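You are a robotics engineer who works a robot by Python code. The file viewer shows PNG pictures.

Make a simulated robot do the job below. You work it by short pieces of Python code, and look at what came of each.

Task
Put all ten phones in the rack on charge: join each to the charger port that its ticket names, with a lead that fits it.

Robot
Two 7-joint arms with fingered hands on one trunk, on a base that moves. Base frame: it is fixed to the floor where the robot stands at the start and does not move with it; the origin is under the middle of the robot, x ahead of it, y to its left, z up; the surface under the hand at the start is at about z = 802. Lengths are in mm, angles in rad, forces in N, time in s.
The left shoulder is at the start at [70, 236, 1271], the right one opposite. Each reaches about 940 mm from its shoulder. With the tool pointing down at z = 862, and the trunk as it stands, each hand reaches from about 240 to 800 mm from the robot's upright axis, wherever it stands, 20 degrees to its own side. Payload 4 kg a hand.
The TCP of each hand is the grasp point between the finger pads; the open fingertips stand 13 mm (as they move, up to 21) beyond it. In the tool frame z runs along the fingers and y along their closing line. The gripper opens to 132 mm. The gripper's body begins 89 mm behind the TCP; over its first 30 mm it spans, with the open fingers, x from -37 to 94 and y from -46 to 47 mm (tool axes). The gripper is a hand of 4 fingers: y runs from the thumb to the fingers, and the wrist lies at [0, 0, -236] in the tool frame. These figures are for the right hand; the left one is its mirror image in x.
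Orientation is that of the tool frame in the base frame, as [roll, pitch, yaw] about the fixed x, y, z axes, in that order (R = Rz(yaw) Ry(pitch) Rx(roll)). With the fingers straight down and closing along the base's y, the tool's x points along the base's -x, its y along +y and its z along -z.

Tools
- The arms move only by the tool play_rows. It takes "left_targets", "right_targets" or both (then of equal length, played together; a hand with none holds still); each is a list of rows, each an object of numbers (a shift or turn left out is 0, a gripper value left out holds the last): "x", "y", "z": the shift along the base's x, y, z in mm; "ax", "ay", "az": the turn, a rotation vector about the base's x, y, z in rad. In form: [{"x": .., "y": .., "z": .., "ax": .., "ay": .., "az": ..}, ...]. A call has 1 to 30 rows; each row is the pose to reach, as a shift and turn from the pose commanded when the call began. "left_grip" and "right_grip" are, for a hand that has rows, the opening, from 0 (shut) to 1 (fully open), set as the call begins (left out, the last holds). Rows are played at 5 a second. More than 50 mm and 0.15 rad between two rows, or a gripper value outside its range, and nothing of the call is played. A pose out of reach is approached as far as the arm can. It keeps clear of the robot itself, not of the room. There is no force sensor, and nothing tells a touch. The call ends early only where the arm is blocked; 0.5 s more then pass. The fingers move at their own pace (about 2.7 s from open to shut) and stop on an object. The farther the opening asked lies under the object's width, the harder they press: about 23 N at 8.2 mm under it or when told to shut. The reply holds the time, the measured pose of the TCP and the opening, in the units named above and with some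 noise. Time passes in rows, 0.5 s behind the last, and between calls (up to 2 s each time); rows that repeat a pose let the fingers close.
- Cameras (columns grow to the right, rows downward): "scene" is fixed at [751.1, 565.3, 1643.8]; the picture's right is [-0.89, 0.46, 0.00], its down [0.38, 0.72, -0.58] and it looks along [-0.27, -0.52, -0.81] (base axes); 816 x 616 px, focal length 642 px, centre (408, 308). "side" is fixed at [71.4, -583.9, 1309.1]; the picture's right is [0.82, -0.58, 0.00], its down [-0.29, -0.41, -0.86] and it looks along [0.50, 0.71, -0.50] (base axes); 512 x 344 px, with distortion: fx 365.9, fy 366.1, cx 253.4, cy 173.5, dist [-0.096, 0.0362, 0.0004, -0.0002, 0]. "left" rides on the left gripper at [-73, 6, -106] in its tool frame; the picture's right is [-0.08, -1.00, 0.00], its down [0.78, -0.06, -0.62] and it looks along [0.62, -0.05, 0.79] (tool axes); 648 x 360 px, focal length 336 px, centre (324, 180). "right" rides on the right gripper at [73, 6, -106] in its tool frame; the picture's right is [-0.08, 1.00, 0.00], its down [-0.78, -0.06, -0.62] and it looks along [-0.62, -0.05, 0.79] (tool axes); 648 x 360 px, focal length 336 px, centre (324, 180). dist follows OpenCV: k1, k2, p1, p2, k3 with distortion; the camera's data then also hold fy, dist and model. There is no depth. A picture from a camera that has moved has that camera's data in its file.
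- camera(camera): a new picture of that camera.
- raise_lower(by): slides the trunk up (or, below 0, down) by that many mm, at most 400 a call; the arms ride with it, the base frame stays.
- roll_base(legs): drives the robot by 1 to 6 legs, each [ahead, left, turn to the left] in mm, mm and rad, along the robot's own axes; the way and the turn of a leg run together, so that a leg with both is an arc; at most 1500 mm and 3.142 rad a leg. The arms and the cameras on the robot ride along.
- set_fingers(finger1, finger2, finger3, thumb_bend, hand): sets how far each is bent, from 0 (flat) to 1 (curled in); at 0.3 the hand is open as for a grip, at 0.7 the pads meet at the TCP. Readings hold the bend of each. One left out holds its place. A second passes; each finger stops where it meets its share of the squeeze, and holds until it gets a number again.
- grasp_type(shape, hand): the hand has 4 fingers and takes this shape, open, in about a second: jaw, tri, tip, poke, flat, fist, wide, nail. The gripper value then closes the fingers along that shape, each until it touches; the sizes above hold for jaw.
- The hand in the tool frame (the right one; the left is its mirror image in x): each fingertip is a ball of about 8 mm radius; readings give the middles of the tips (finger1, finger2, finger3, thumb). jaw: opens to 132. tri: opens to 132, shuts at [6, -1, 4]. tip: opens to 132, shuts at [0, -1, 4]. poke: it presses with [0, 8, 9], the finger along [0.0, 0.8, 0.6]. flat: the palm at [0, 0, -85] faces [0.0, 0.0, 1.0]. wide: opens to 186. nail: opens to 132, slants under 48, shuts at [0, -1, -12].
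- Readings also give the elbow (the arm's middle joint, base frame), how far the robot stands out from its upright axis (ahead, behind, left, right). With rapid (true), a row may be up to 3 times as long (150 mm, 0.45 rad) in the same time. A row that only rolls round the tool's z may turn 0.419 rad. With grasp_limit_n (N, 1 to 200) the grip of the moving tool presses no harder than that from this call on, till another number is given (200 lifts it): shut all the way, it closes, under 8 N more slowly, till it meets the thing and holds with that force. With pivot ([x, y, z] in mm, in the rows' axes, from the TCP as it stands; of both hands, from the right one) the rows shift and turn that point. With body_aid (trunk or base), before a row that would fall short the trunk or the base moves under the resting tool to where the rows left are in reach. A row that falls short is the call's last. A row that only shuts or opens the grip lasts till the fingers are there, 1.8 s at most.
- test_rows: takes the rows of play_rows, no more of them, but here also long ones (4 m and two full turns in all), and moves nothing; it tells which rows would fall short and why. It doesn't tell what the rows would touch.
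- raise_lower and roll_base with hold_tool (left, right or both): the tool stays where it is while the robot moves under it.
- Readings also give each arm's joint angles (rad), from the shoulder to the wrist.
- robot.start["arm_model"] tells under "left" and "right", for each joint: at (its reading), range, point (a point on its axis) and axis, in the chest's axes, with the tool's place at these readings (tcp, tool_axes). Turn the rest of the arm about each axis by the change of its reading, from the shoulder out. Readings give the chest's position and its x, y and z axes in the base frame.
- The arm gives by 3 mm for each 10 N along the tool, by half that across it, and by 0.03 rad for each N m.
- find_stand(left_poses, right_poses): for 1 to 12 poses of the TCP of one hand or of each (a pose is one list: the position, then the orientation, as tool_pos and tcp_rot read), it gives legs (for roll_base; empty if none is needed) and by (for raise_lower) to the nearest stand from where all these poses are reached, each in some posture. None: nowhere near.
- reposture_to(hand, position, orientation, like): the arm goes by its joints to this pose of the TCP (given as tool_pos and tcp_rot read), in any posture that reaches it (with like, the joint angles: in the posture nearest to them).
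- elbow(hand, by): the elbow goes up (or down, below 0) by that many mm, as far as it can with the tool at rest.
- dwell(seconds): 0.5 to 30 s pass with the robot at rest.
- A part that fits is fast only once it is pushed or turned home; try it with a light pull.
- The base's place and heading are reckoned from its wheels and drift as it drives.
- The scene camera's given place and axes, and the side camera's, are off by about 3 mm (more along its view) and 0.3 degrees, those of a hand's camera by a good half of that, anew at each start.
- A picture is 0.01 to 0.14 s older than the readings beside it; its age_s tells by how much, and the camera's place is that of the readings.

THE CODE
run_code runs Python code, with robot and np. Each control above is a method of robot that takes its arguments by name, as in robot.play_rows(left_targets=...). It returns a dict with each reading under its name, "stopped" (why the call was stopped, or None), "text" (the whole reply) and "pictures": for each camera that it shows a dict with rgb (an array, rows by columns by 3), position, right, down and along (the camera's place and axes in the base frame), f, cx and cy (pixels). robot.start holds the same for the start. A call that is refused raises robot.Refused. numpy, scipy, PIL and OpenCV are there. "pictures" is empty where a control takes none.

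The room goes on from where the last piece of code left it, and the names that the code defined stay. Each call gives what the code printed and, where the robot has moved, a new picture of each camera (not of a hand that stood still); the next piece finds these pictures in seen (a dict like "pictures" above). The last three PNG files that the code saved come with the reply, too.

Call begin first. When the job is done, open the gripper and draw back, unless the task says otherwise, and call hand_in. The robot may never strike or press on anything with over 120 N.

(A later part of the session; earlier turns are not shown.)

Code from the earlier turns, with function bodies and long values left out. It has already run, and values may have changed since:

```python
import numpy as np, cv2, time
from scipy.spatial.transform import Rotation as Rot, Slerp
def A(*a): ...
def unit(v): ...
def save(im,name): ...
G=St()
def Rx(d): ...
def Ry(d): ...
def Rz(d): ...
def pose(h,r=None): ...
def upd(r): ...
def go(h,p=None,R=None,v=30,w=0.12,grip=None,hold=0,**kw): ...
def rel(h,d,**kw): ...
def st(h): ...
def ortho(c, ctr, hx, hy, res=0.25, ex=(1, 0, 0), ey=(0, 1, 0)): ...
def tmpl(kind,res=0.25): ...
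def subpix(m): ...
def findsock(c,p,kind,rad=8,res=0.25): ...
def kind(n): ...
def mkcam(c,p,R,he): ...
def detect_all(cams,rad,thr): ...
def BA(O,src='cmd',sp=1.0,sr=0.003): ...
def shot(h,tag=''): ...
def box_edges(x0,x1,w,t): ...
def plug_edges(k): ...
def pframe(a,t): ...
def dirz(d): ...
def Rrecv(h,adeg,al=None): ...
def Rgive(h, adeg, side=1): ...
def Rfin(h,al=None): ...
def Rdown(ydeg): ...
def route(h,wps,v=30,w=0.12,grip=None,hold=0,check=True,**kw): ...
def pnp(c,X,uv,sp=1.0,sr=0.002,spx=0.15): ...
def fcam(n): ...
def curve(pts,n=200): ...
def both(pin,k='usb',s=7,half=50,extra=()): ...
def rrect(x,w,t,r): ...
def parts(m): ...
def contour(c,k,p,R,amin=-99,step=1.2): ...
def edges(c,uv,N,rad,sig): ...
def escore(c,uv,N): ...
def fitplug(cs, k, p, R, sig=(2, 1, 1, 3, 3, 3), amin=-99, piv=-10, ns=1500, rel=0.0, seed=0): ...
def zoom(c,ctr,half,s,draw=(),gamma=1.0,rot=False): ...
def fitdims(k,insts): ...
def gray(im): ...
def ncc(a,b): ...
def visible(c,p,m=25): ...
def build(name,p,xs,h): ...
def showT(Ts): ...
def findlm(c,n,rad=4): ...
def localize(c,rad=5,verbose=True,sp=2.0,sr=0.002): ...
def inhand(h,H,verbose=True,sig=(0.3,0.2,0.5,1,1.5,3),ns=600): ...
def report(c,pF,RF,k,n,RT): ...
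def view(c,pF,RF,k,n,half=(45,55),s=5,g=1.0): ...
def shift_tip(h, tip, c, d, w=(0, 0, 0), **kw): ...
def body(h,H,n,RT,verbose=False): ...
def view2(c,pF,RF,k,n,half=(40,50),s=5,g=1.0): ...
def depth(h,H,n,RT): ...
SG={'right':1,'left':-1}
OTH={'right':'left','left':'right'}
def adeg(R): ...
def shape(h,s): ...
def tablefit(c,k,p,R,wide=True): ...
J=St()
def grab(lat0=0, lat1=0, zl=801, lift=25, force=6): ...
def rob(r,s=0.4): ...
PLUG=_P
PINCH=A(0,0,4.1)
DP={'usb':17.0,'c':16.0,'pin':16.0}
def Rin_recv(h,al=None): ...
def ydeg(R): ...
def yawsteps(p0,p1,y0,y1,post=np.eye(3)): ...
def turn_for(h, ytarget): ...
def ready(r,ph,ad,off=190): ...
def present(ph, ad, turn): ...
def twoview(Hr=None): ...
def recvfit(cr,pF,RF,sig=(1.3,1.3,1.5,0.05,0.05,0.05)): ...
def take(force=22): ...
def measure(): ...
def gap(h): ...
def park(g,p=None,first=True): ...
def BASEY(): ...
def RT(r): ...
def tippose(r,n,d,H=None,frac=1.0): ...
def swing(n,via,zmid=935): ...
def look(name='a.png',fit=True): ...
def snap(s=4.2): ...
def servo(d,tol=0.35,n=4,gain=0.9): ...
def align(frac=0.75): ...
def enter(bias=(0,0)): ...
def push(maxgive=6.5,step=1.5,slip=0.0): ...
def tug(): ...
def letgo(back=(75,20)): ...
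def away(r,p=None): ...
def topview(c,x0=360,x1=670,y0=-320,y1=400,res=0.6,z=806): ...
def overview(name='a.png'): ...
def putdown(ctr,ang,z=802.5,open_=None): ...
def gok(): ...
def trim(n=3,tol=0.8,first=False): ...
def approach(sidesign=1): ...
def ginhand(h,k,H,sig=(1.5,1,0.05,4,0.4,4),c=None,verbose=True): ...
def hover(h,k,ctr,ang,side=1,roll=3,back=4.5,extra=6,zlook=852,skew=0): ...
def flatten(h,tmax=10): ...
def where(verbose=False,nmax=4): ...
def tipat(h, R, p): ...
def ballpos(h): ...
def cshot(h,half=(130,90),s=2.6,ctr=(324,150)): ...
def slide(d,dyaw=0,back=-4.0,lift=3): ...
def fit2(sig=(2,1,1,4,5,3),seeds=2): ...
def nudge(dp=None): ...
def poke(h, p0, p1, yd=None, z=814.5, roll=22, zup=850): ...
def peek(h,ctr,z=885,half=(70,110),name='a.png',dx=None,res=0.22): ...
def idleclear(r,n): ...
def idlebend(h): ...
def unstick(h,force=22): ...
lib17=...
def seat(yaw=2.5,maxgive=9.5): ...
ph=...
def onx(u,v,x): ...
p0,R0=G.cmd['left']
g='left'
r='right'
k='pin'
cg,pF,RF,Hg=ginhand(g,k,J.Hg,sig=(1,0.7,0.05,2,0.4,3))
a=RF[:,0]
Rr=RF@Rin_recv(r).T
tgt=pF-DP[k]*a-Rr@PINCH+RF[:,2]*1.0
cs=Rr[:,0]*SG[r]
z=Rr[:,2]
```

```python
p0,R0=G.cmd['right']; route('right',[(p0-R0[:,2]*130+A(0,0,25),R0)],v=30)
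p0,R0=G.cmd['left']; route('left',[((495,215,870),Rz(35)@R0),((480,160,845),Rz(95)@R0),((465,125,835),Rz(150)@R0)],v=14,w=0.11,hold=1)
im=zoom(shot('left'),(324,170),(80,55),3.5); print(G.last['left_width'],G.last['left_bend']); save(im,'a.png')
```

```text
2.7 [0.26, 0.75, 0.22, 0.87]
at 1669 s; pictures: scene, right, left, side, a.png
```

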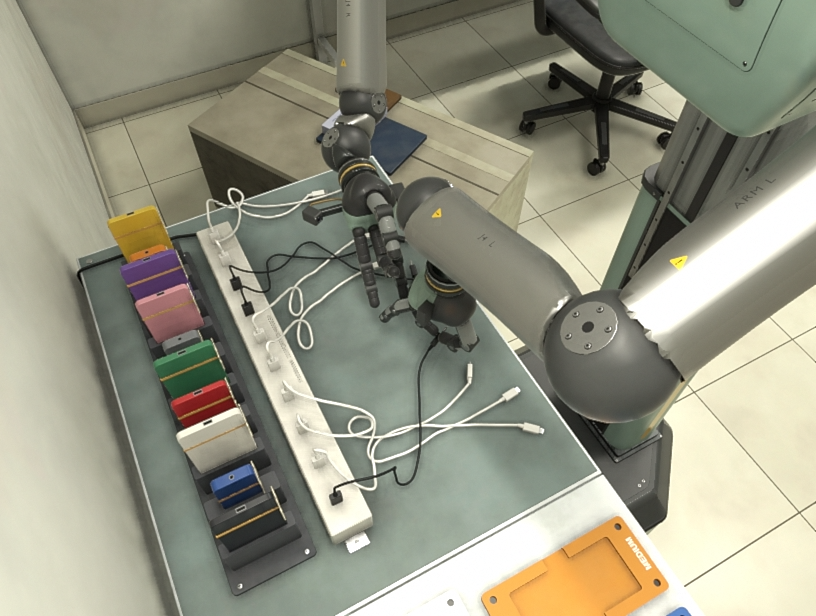

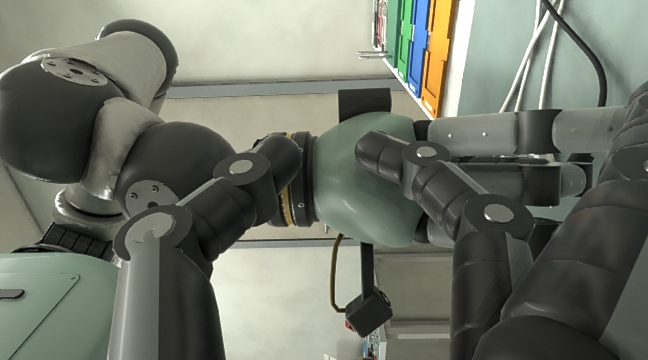

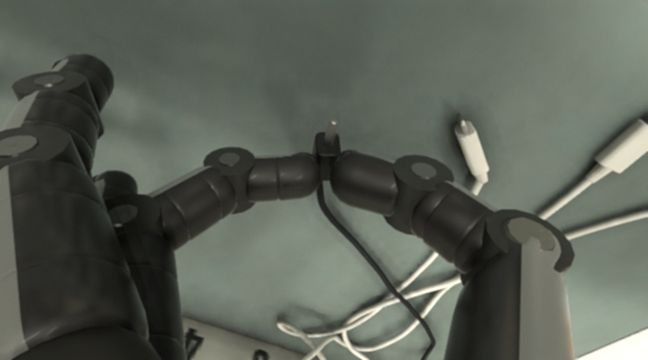

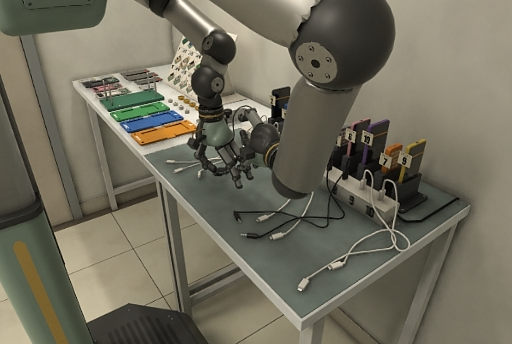

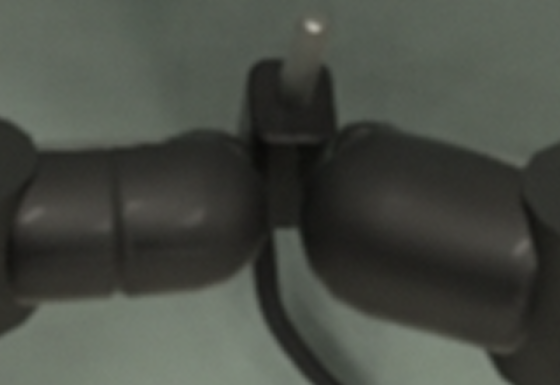

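```python
p0,R0=G.cmd['right']; route('right',[(p0-R0[:,2]*70+A(0,0,20),R0)],v=25)
upd(robot.set_fingers(hand='left',finger1=0,finger3=0)); print(G.last['left_bend'])
p0,R0=G.cmd['left']; go('left',(p0[0]-10,p0[1]-5,807),R0,v=4,hold=1); go('left',grip=17/132,hold=3,grasp_limit_n=12); rel('left',(0,0,35),v=8)
hover('left','pin',(462,123),205,side=1,roll=3,back=5.5,extra=6)
```

```text
[0.05, 0.74, 0.07, 0.87]
look [451.43 118.61 804.99] 209.57638775538962 3.33
hover [451.64 117.58 805.  ] 209.17837056066043 3.36 [ 0.33  1.07  0.    1.48  0.02 -0.4 ]
Traceback (most recent call last):
  File "code179", line 4, in <module>
    hover('left','pin',(462,123),205,side=1,roll=3,back=5.5,extra=6)
    ~~~~~^^^^^^^^^^^^^^^^^^^^^^^^^^^^^^^^^^^^^^^^^^^^^^^^^^^^^^^^^^^
RuntimeError: poor fit
at 1682 s; pictures: scene, right, left, side, a.png
```

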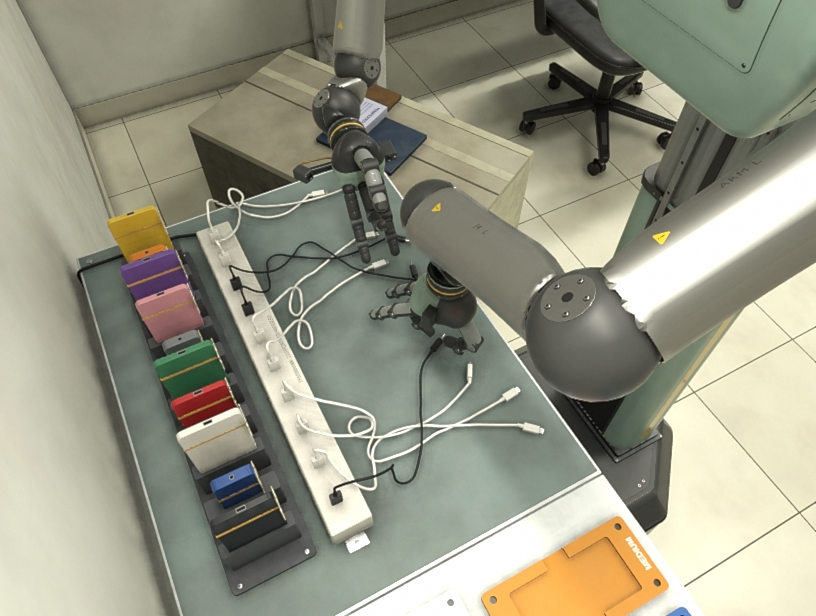

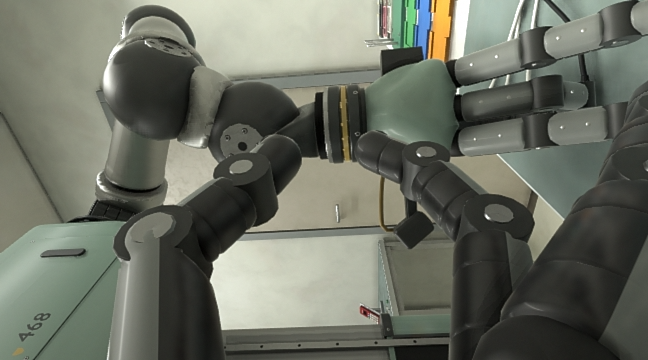

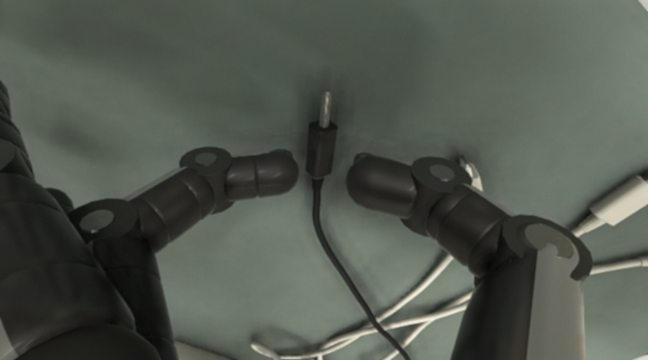

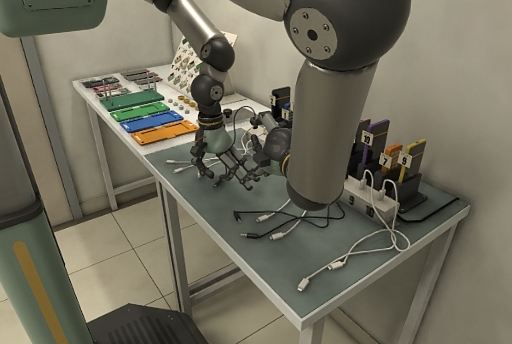

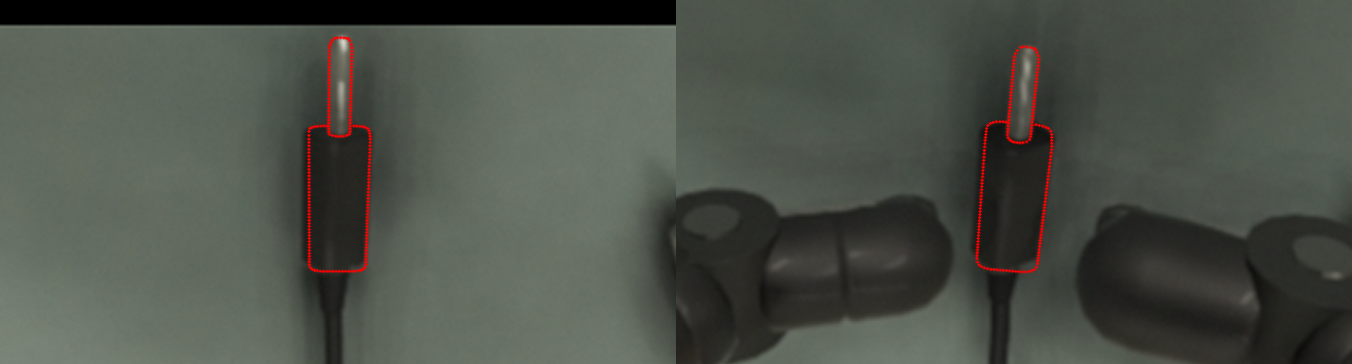

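```python
grab(0,0); ims=[]
def watch(tag):
    c=shot('left'); im=zoom(c,(324,165),(36,55),3.6,gamma=0.7); cv2.putText(im,f"{tag} {G.last['t']:.0f} w{G.last['left_width']}",(2,14),0,0.5,(255,255,0),1); ims.append(im)
watch('25'); upd(robot.dwell(seconds=5)); watch('25')
rel('left',(20,30,90),v=20,hold=1); watch('115'); upd(robot.dwell(seconds=5)); watch('115'); upd(robot.dwell(seconds=5)); watch('115')
save(np.hstack(ims),'a.png')
```

```text
landed z 799.1
closed 8.0 z 802.4
in giver [-0.21 -0.58 -2.5 ] rot [-0.27 -0.24  2.28] 3.02 w 8.0
at 1704 s; pictures: scene, left, side, b.png, a.png
```

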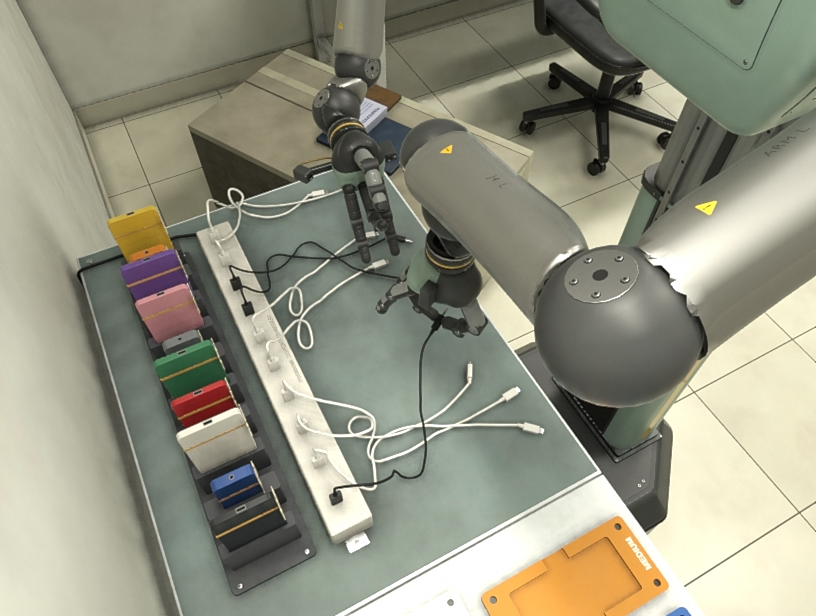

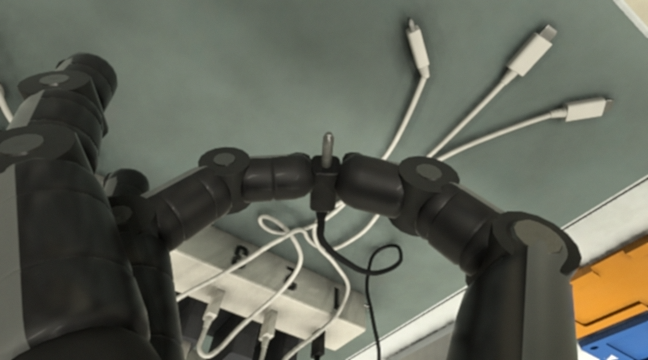

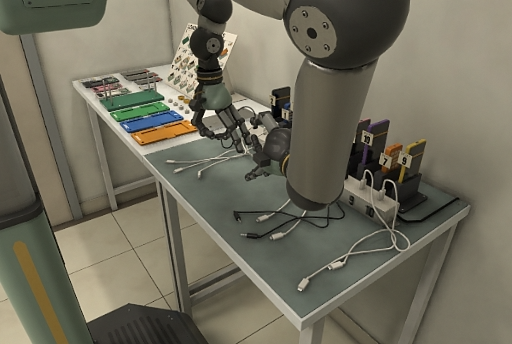

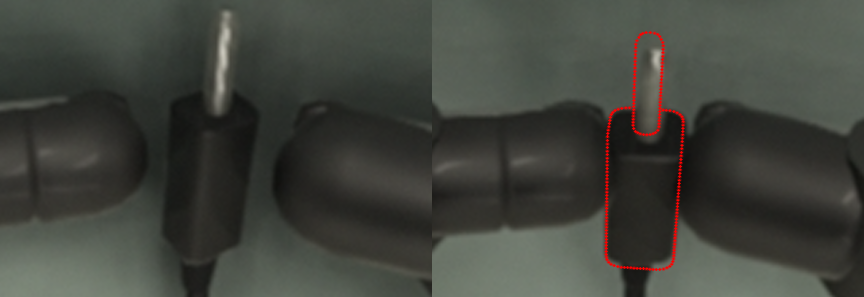

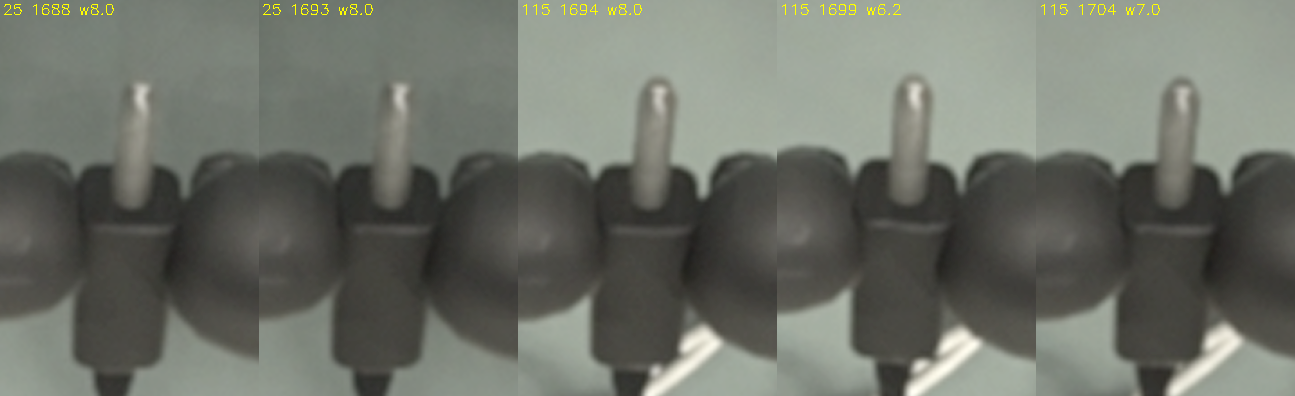

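```python
c=shot('left'); p,R=c['tool']; out=[]
for W,T in [(10,9),(11,9),(10,10),(9,10)]:
    m=dict(PLUG['pin'],W=W,T=T)
    for sd in range(2):
        R0=Rx(3)@pframe([-1,0,0],[0,0,-1])@Ry(-18)
        pF,RF,x,s=fitplug([c],m,p+R@A(-2,-1,-6),R@R0,sig=(2,1,2,3,7,3),piv=-5,ns=3000,seed=sd); out.append((s,m,pF,RF)); print(W,T,x[:6],round(s,2),R.T@(pF-p))
s,m,pF,RF=max(out,key=lambda t:t[0]); save(zoom(c,(324,165),(45,55),7,[('plug',m,pF,RF)],gamma=0.7),'a.png'); print(G.last['left_fingertips'])
```

```text
10 9 [-1.71 -0.4  -0.48  3.54  7.34  0.01] 4.52 [-0.68 -1.46 -4.41]
10 9 [-1.6  -0.41 -0.4   2.52  7.3   0.11] 4.57 [-0.76 -1.46 -4.53]
11 9 [-1.4  -0.7  -0.19  2.56  6.11  1.29] 4.4 [-0.87 -1.64 -4.9 ]
11 9 [-0.74 -0.79  0.38  0.47  8.73  1.79] 4.39 [-1.35 -1.66 -5.42]
10 10 [-3.3  -0.42 -1.4   2.4   8.33  0.13] 4.52 [ 0.53 -1.55 -2.97]
10 10 [-3.26 -0.42 -1.37  2.37  8.29  0.14] 4.52 [ 0.51 -1.55 -3.02]
9 10 [ 0.21 -0.39  1.13 -2.6   5.71  0.39] 4.45 [-1.98 -1.33 -6.68]
9 10 [ 0.3  -0.39  1.22 -2.44  5.53  0.39] 4.45 [-2.04 -1.33 -6.81]
[[-22.7, 77.7, 3.6], [-0.2, 9.5, -12.6], [23.2, 78.1, 2.9], [-0.3, -12.1, -13.4]]
at 1704 s; pictures: a.png
```

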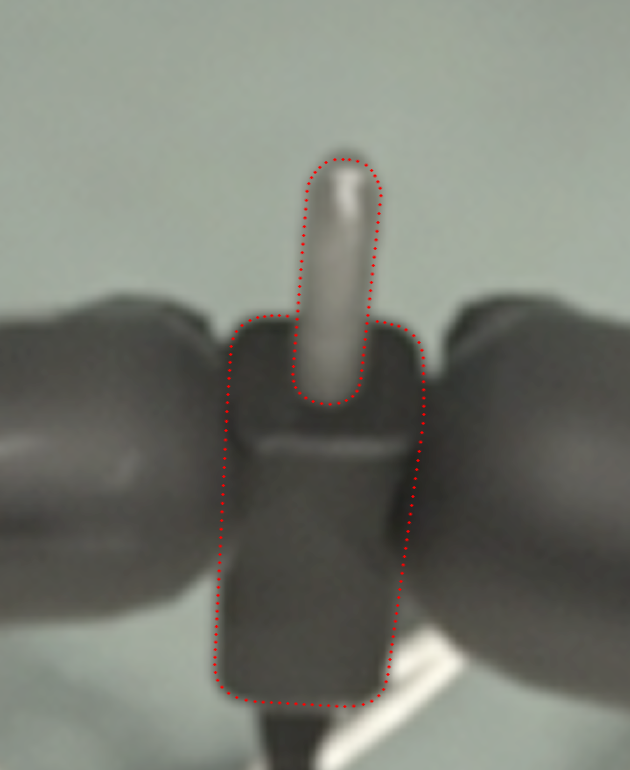

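```python
s,m,pF,RF=out[1]; J.Hg=dict(p=R.T@(pF-p),R=R.T@RF,k='pin')
lib17+=r'''
def near(off=35):
    g=J.h; r=OTH[g]; k=J.k; p,R=pose(g); pF=p+R@J.Hg['p']; RF=R@J.Hg['R']
    a=RF[:,0]; Rr=RF@Rin_recv(r).T; tgt=pF-DP[k]*a-Rr@PINCH; cs=Rr[:,0]*SG[r]; z=Rr[:,2]
    route(r,[(tgt-85*z+24*cs,Rr)],v=25,grip=0.17); route(r,[(tgt-28*z+24*cs,Rr),(tgt-16*a+RF[:,1]*0,Rr)],v=7,hold=2,check=False)
def closein(dp=None,rot=True):
    g=J.h; r=OTH[g]; k=J.k; dp=dp or float(np.clip(abs(J.Hg['p'][0])+12.5,DP[k],PLUG[k]['L']-4.5))
    RF=J.RFh; pr,Rm=pose(r); pc,Rc=G.cmd[r]; Rr=RF@Rin_recv(r).T if rot else Rm; d=A(-dp,0,0)-J.pin; print('closein',d)
    pin=pc+Rc@PINCH; Rn=Rr@Rm.T@Rc; mid=d.copy(); mid[0]=0
    wps=[(pin+RF@mid-Rn@PINCH,Rn),(pin+RF@d-Rn@PINCH,Rn)]
    route(r,wps,v=4,w=0.05,hold=2,check=False)
'''
exec(lib17); open('lib17.py','w').write(lib17)
present(A(505,250,945),55,-1)
c,pF,RF,Hg=ginhand('left','pin',J.Hg,sig=(1,0.5,0.3,2,4,2)); save(zoom(c,(324,165),(45,55),5,[('plug','pin',pF,RF)],gamma=0.7),'b.png')
if abs(np.degrees(Rot.from_matrix(J.Hg['R'].T@Hg['R']).as_rotvec())).max()<8:
    J.Hg=Hg; near(); fit2(sig=(1.5,1,1.2,3,4,2))
```

```text
in giver [-1.04 -1.   -4.56] rot [ 0.52 -1.31  0.52] 4.23 w 6.3
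fit2 [-0.97 -0.1  -0.53 -0.13  0.12 -1.8   0.12 -0.14 -0.97] 2.8 giver [-0.21 -1.28 -3.84] pinch in plug [-30.54  -0.99   2.68] rot [-0.02  0.15 -1.93]
at 1718 s; pictures: scene, right, left, side, b.png, a.png
```

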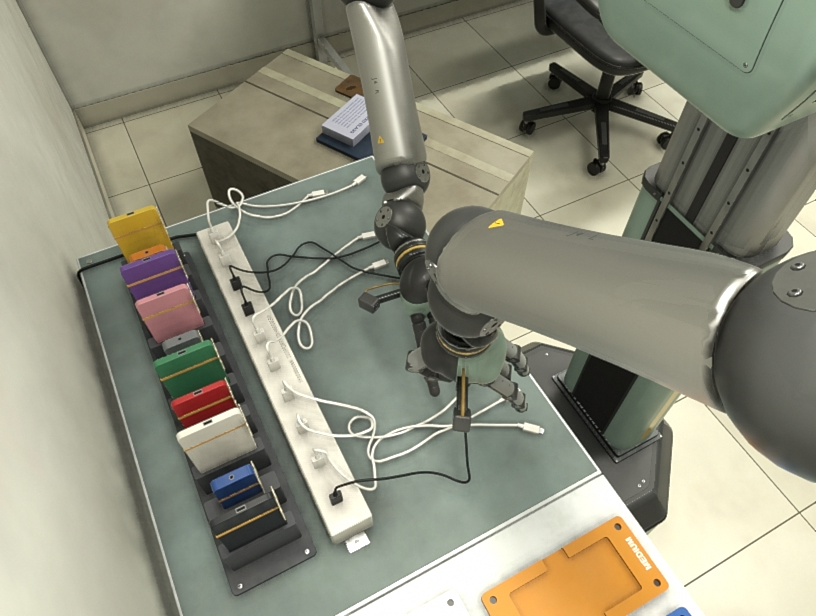

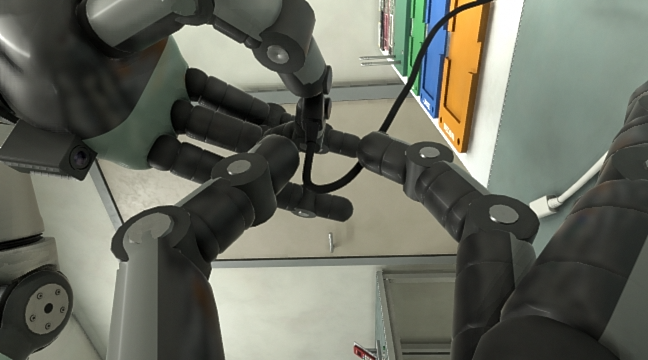

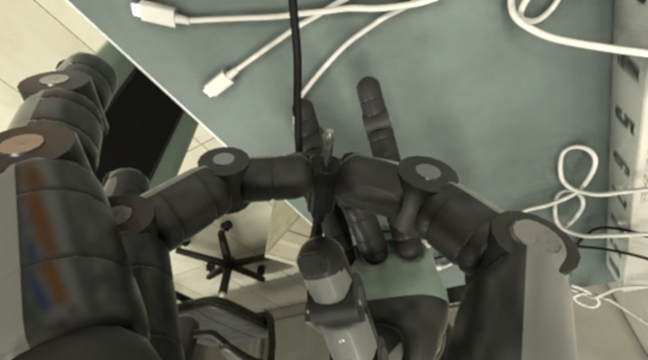

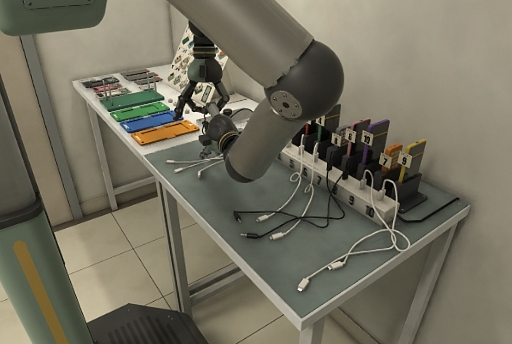

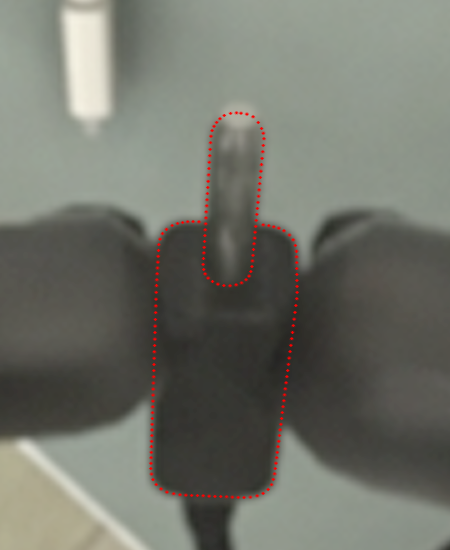

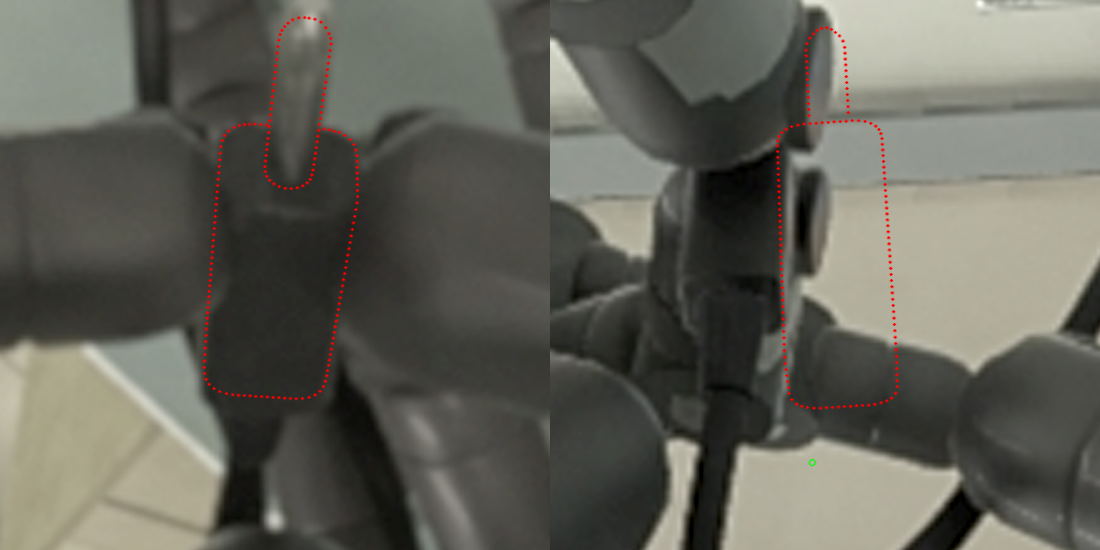

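```python
cg=shot('left'); cr=shot('right'); p,R=cg['tool']; pF0=p+R@J.Hg['p']; RF0=R@J.Hg['R']
u=unit(cg['position']-(pF0-8*RF0[:,0])); pF1=pF0+u*8.5/(u@RF0[:,2]); out=[]
for L,W,T,tl in [(22,10,9,14),(20,9,9,13),(20,9,8,13),(22,9,9,12),(22,9,8,12),(20,9,9,12),(20,10,8,12)]:
    m=dict(PLUG['pin'],L=L,W=W,T=T,tl=tl)
    pF,RF,x,s=fitplug([cg,cr],m,pF1,RF0,sig=(2,1,1.5,3,6,3),rel=0.8,piv=-8,ns=2500); out.append((s,m,pF,RF,x)); print(L,W,T,tl,x,round(s,2),R.T@(pF-p))
s,m,pF,RF,x=max(out,key=lambda t:t[0])
save(np.hstack([zoom(cg,pF-10*RF[:,0],50,6,[('plug',m,pF,RF)],gamma=0.6),zoom(cr,pF-10*RF[:,0],50,6,[('plug',m,pF+x[6:],RF)],gamma=0.6)]),'a.png')
```

```text
22 10 9 14 [-2.82 -0.2  -1.48  1.08  0.61  0.36  0.65  0.12  0.55] 2.9 [ -5.78  -0.83 -12.09]
20 9 9 13 [-1.8   0.12 -0.43 -1.57  2.34 -0.57 -1.22  0.04 -0.33] 3.06 [ -6.6   -0.65 -13.09]
20 9 8 13 [-2.68 -0.01 -1.5  -2.7   8.37 -0.78 -0.9  -0.82 -0.89] 3.03 [ -6.05  -0.83 -11.03]
22 9 9 12 [-1.79 -0.14 -0.64  3.31  1.38  0.29 -0.37 -0.1  -0.3 ] 3.21 [ -6.63  -0.79 -13.02]
22 9 8 12 [-1.96  0.04 -1.17  1.54  2.38 -0.64 -0.27  0.19 -0.27] 3.18 [ -6.6   -0.74 -12.33]
20 9 9 12 [-1.83  0.15 -0.47  0.69  2.2  -0.81 -1.1  -0.1  -0.34] 3.06 [ -6.58  -0.65 -13.06]
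20 10 8 12 [-2.45  0.36 -1.39  3.65  3.86 -2.19 -0.92 -0.21 -0.12] 3.0 [ -6.19  -0.61 -11.8 ]
at 1722 s; pictures: a.png
```

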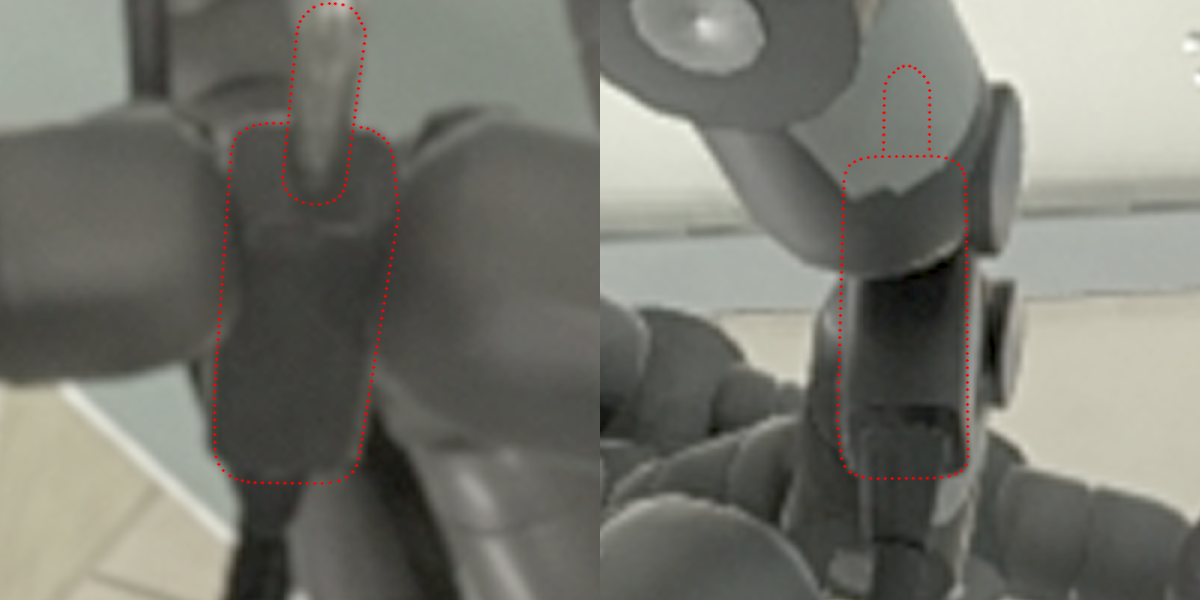

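```python
PLUG['pin'].update(W=9,T=9,r=2.0); PLUG['pin_b'].update(W=9,T=9,r=2.0)
J.Hg=dict(p=R.T@(pF-p),R=R.T@RF,k='pin'); fit2(sig=(1,0.7,0.7,2,3,2)); closein(17.5); fit2(sig=(1,0.7,0.7,2,3,2))
```

```text
fit2 [-0.32 -0.05 -0.23 -0.15  0.29 -0.25 -0.01 -0.16 -0.08] 3.4 giver [ -6.36  -0.84 -12.7 ] pinch in plug [-38.13  -1.88  -6.65] rot [ 3.17  1.77 -1.89]
closein [20.63  1.88  6.65]
fit2 [ 0.59  0.14 -0.46 -1.81  0.15 -1.45  0.58  0.23 -0.78] 3.09 giver [ -7.03  -0.81 -12.35] pinch in plug [-20.59  -0.01   0.02] rot [-1.9  -0.06 -1.48]
at 1730 s; pictures: scene, right, side, a.png
```

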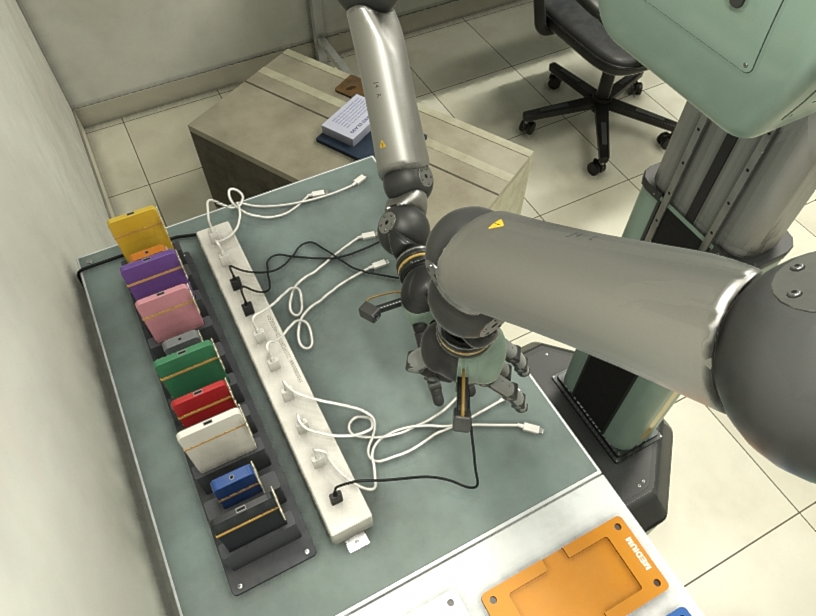

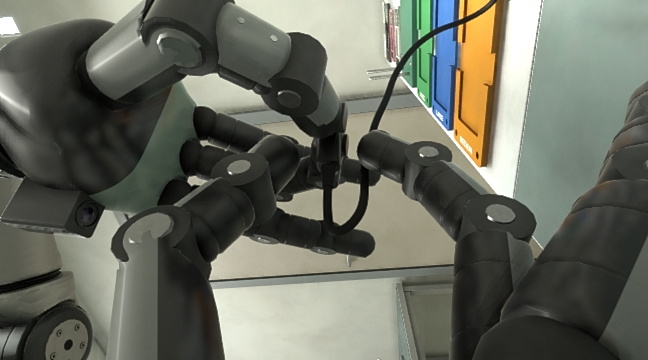

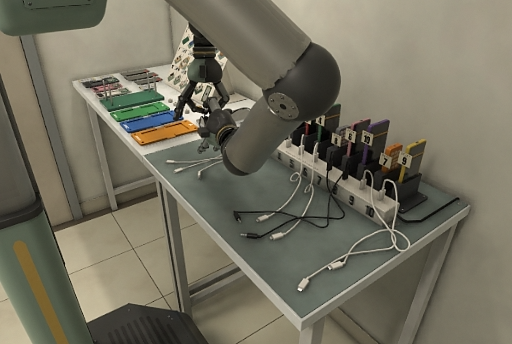

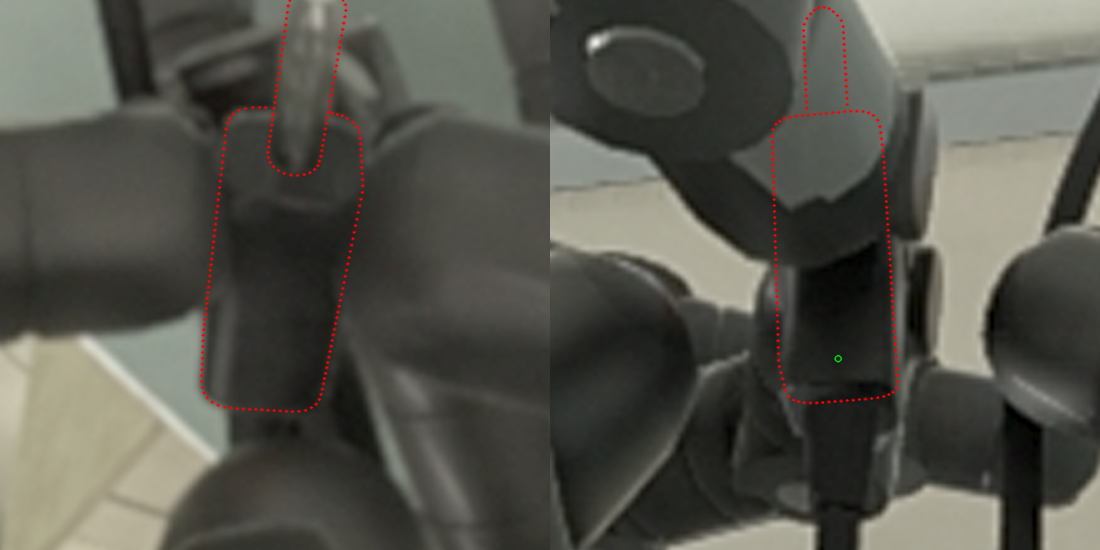

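```python
lib17+=r'''
def take2(force=20,lo=15.5,hi=26):
    g=J.h; r=OTH[g]; k=J.k
    go(r,grip=0,hold=8,grasp_limit_n=10); w=gap(r); print('receiver gap',w,G.last[r+'_fingertips'])
    save(np.hstack([zoom(shot(h),(324,165),(55,55),5,gamma=0.7) for h in (g,r)]),'c.png')
    if not lo<w<hi: raise RuntimeError('bad pinch')
    a=G.cmd[g][1]@J.Hg['R'][:,0]; t=G.cmd[g][1]@J.Hg['R'][:,2]
    go(g,grip=0.25,hold=4); rel(g,a*12+A(0,0,8),v=6); rel(g,A(0,0,12),v=6)
    go(r,grip=0,hold=3,grasp_limit_n=force); print('receiver gap',gap(r),G.last[r+'_fingertips'])
    unstick(r,force); measure2()
def measure2(sig=(1.5,1,0.7,4,4,4),seeds=3):
    g=J.h; r=OTH[g]; k=J.k
    cg=shot(g); cr=shot(r); p,R=cr['tool']; R0=J.Hr['R']; piv=-float(R0[:,0]@(J.Hr['p']-PINCH)); R1=R0@Ry(-3)
    off=J.Hr['p']+R0[:,0]*piv-PINCH; off[1]=-1; p0=PINCH+off-R1[:,0]*piv; out=[]
    for sd in range(seeds):
        pF,RF,x,s=fitplug([cr,cg],k,p+R@p0,R@R1,sig=sig,amin=[-99,-11],rel=0.8,piv=piv,seed=sd,ns=2500); out.append((s,pF,RF,x))
    s,pF,RF,x=max(out,key=lambda t:t[0])
    J.H=dict(p=R.T@(pF-p),R=R.T@RF,k=k); print('in receiver',J.H['R'].T@(J.H['p']-PINCH),'rot',np.degrees(Rot.from_matrix(Rin_recv(r).T@J.H['R']).as_rotvec()),'rel',x[6:],round(s,2))
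    save(np.hstack([zoom(cc,pF-6*RF[:,0],50,6,[('plug',k,pF+x[6:]*n,RF)],gamma=0.8) for n,cc in enumerate((cr,cg))]),'b.png'); J.pics=(cr,cg)
'''
exec(lib17); open('lib17.py','w').write(lib17)
rel('right',J.RFh@A(1.5,0,0),v=3,hold=2); J.Hr['p']=J.Hr['p']-J.Hr['R']@A(2.5,0,0); take2()
```

```text
receiver gap 21.7 [[22.8, 77.3, 4.0], [-0.1, 10.1, 5.1], [-23.0, 77.4, 3.1], [0.3, -11.6, 5.3]]
receiver gap 19.6 [[23.2, 77.9, 3.5], [-0.1, 10.1, 5.1], [-23.1, 78.2, 3.3], [0.8, -9.5, 3.4]]
in receiver [16.07  0.93 -0.87] rot [-0.27 -2.74 -0.49] rel [ 0.52 -0.71 -0.32] 3.59
at 1742 s; pictures: scene, right, left, side, c.png, b.png
```

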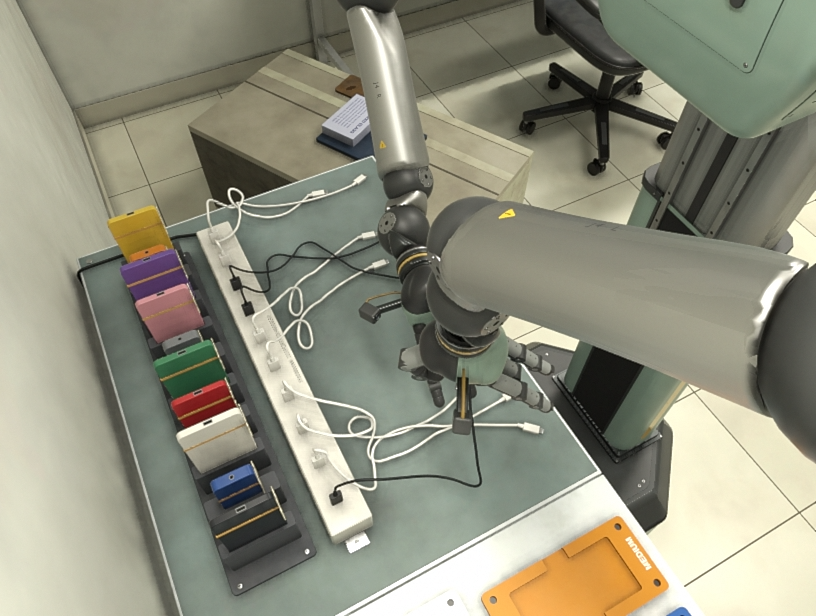

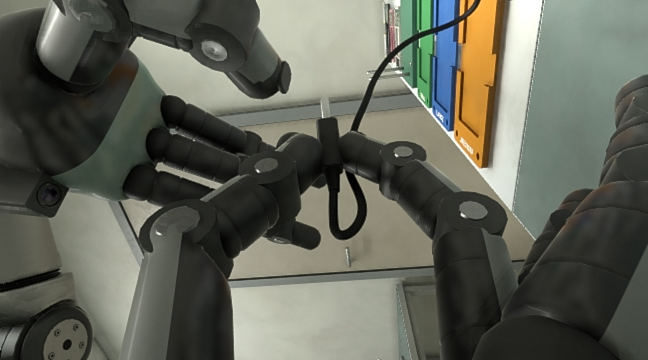

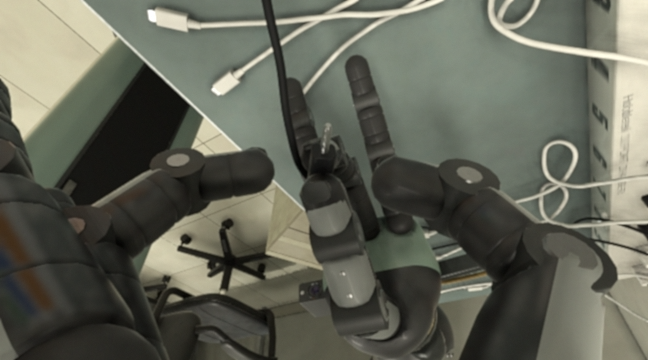

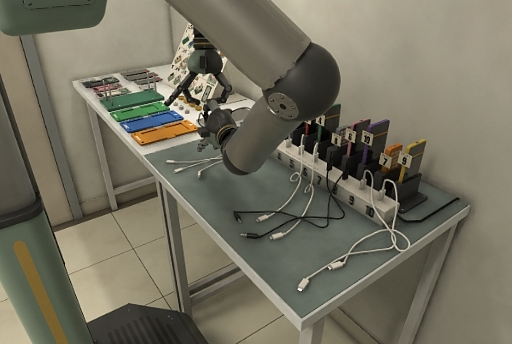

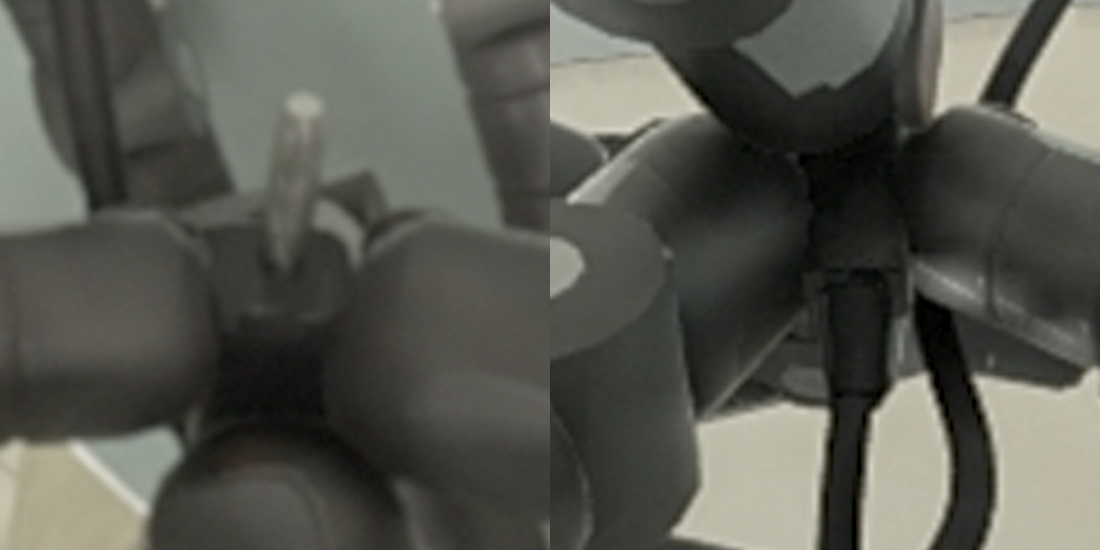

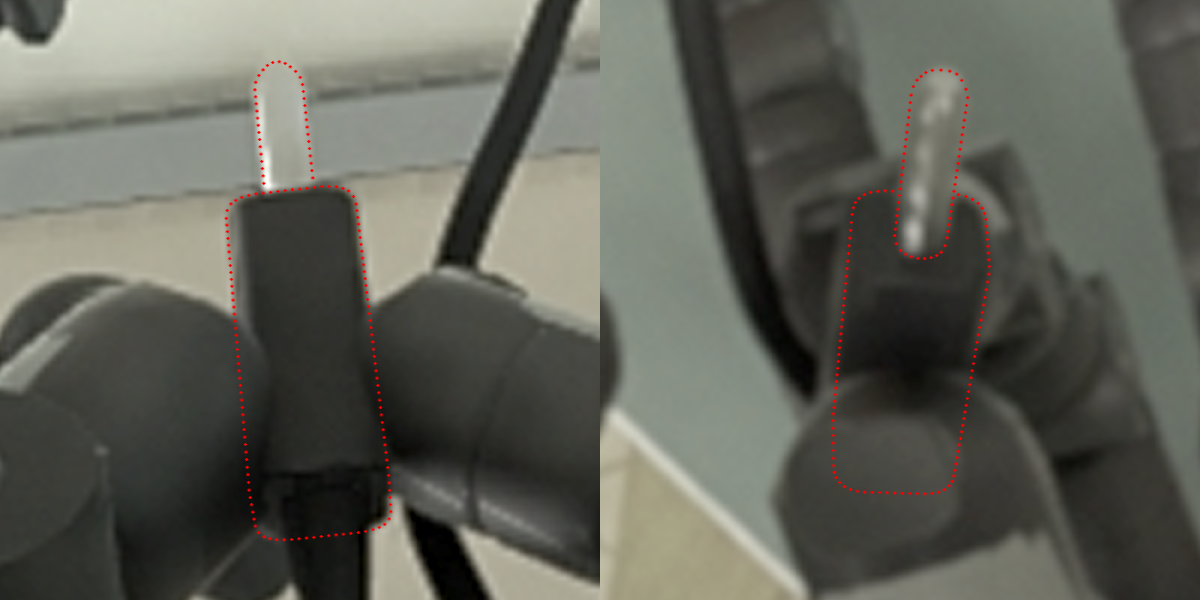

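```python
lib18=r'''
def swing2(n,via,zmid=1010,xmid=640,frac=0.8):
    r=OTH[J.h]; J.r=r; J.n=n; p0,R0=G.cmd[r]; phi=np.degrees(np.arctan2(R0[1,2],R0[0,2])); y0=phi+180
    d=((90*SG[r]-y0)*-SG[r])%360*-SG[r]
    pe,Re=tippose(r,n,via[0],frac=frac); p1=p0+A(25,0,5); p2=A(xmid,p0[1]+0.8*(pe[1]-p0[1]),zmid)
    route(r,[(p1,Rdown(y0))],v=16,w=0.1)
    wps=yawsteps(p1,p2,y0,y0+d); wps[-1]=(wps[-1][0],Ry(-12)@wps[-1][1])
    route(r,wps,v=16,w=0.1); route(r,[(A(pe[0]-60,pe[1],max(pe[2],zmid+10)),Re),(pe,Re)],v=14,w=0.08)
    for v in via[1:]: go(r,*tippose(r,n,v,frac=frac),v=7)
    go(r,hold=1)
def big(c,name='c.png'): save(cv2.resize(c['rgb'][::-1,::-1],None,fx=2,fy=2,interpolation=cv2.INTER_CUBIC),name)
'''
exec(lib18); open('lib18.py','w').write(lib18)
park('left',(430,570,1040)); swing2('blue',[(-10,0,70),(-4,0,25)]); look(); big(J.c)
```

```text
loc red:0.1 white:0.2 blue:0.2 d [0.63 2.98 0.54] [-0.02  0.04  0.12]
fit [ 0.01 -0.   -0.41 -0.17 -3.17 -0.07] 4.47
tip-socket [-4.07 -2.68 25.59] tilt [-3.99  0.09  0.3 ]
at 1766 s; pictures: scene, right, left, side, a.png, c.png
```

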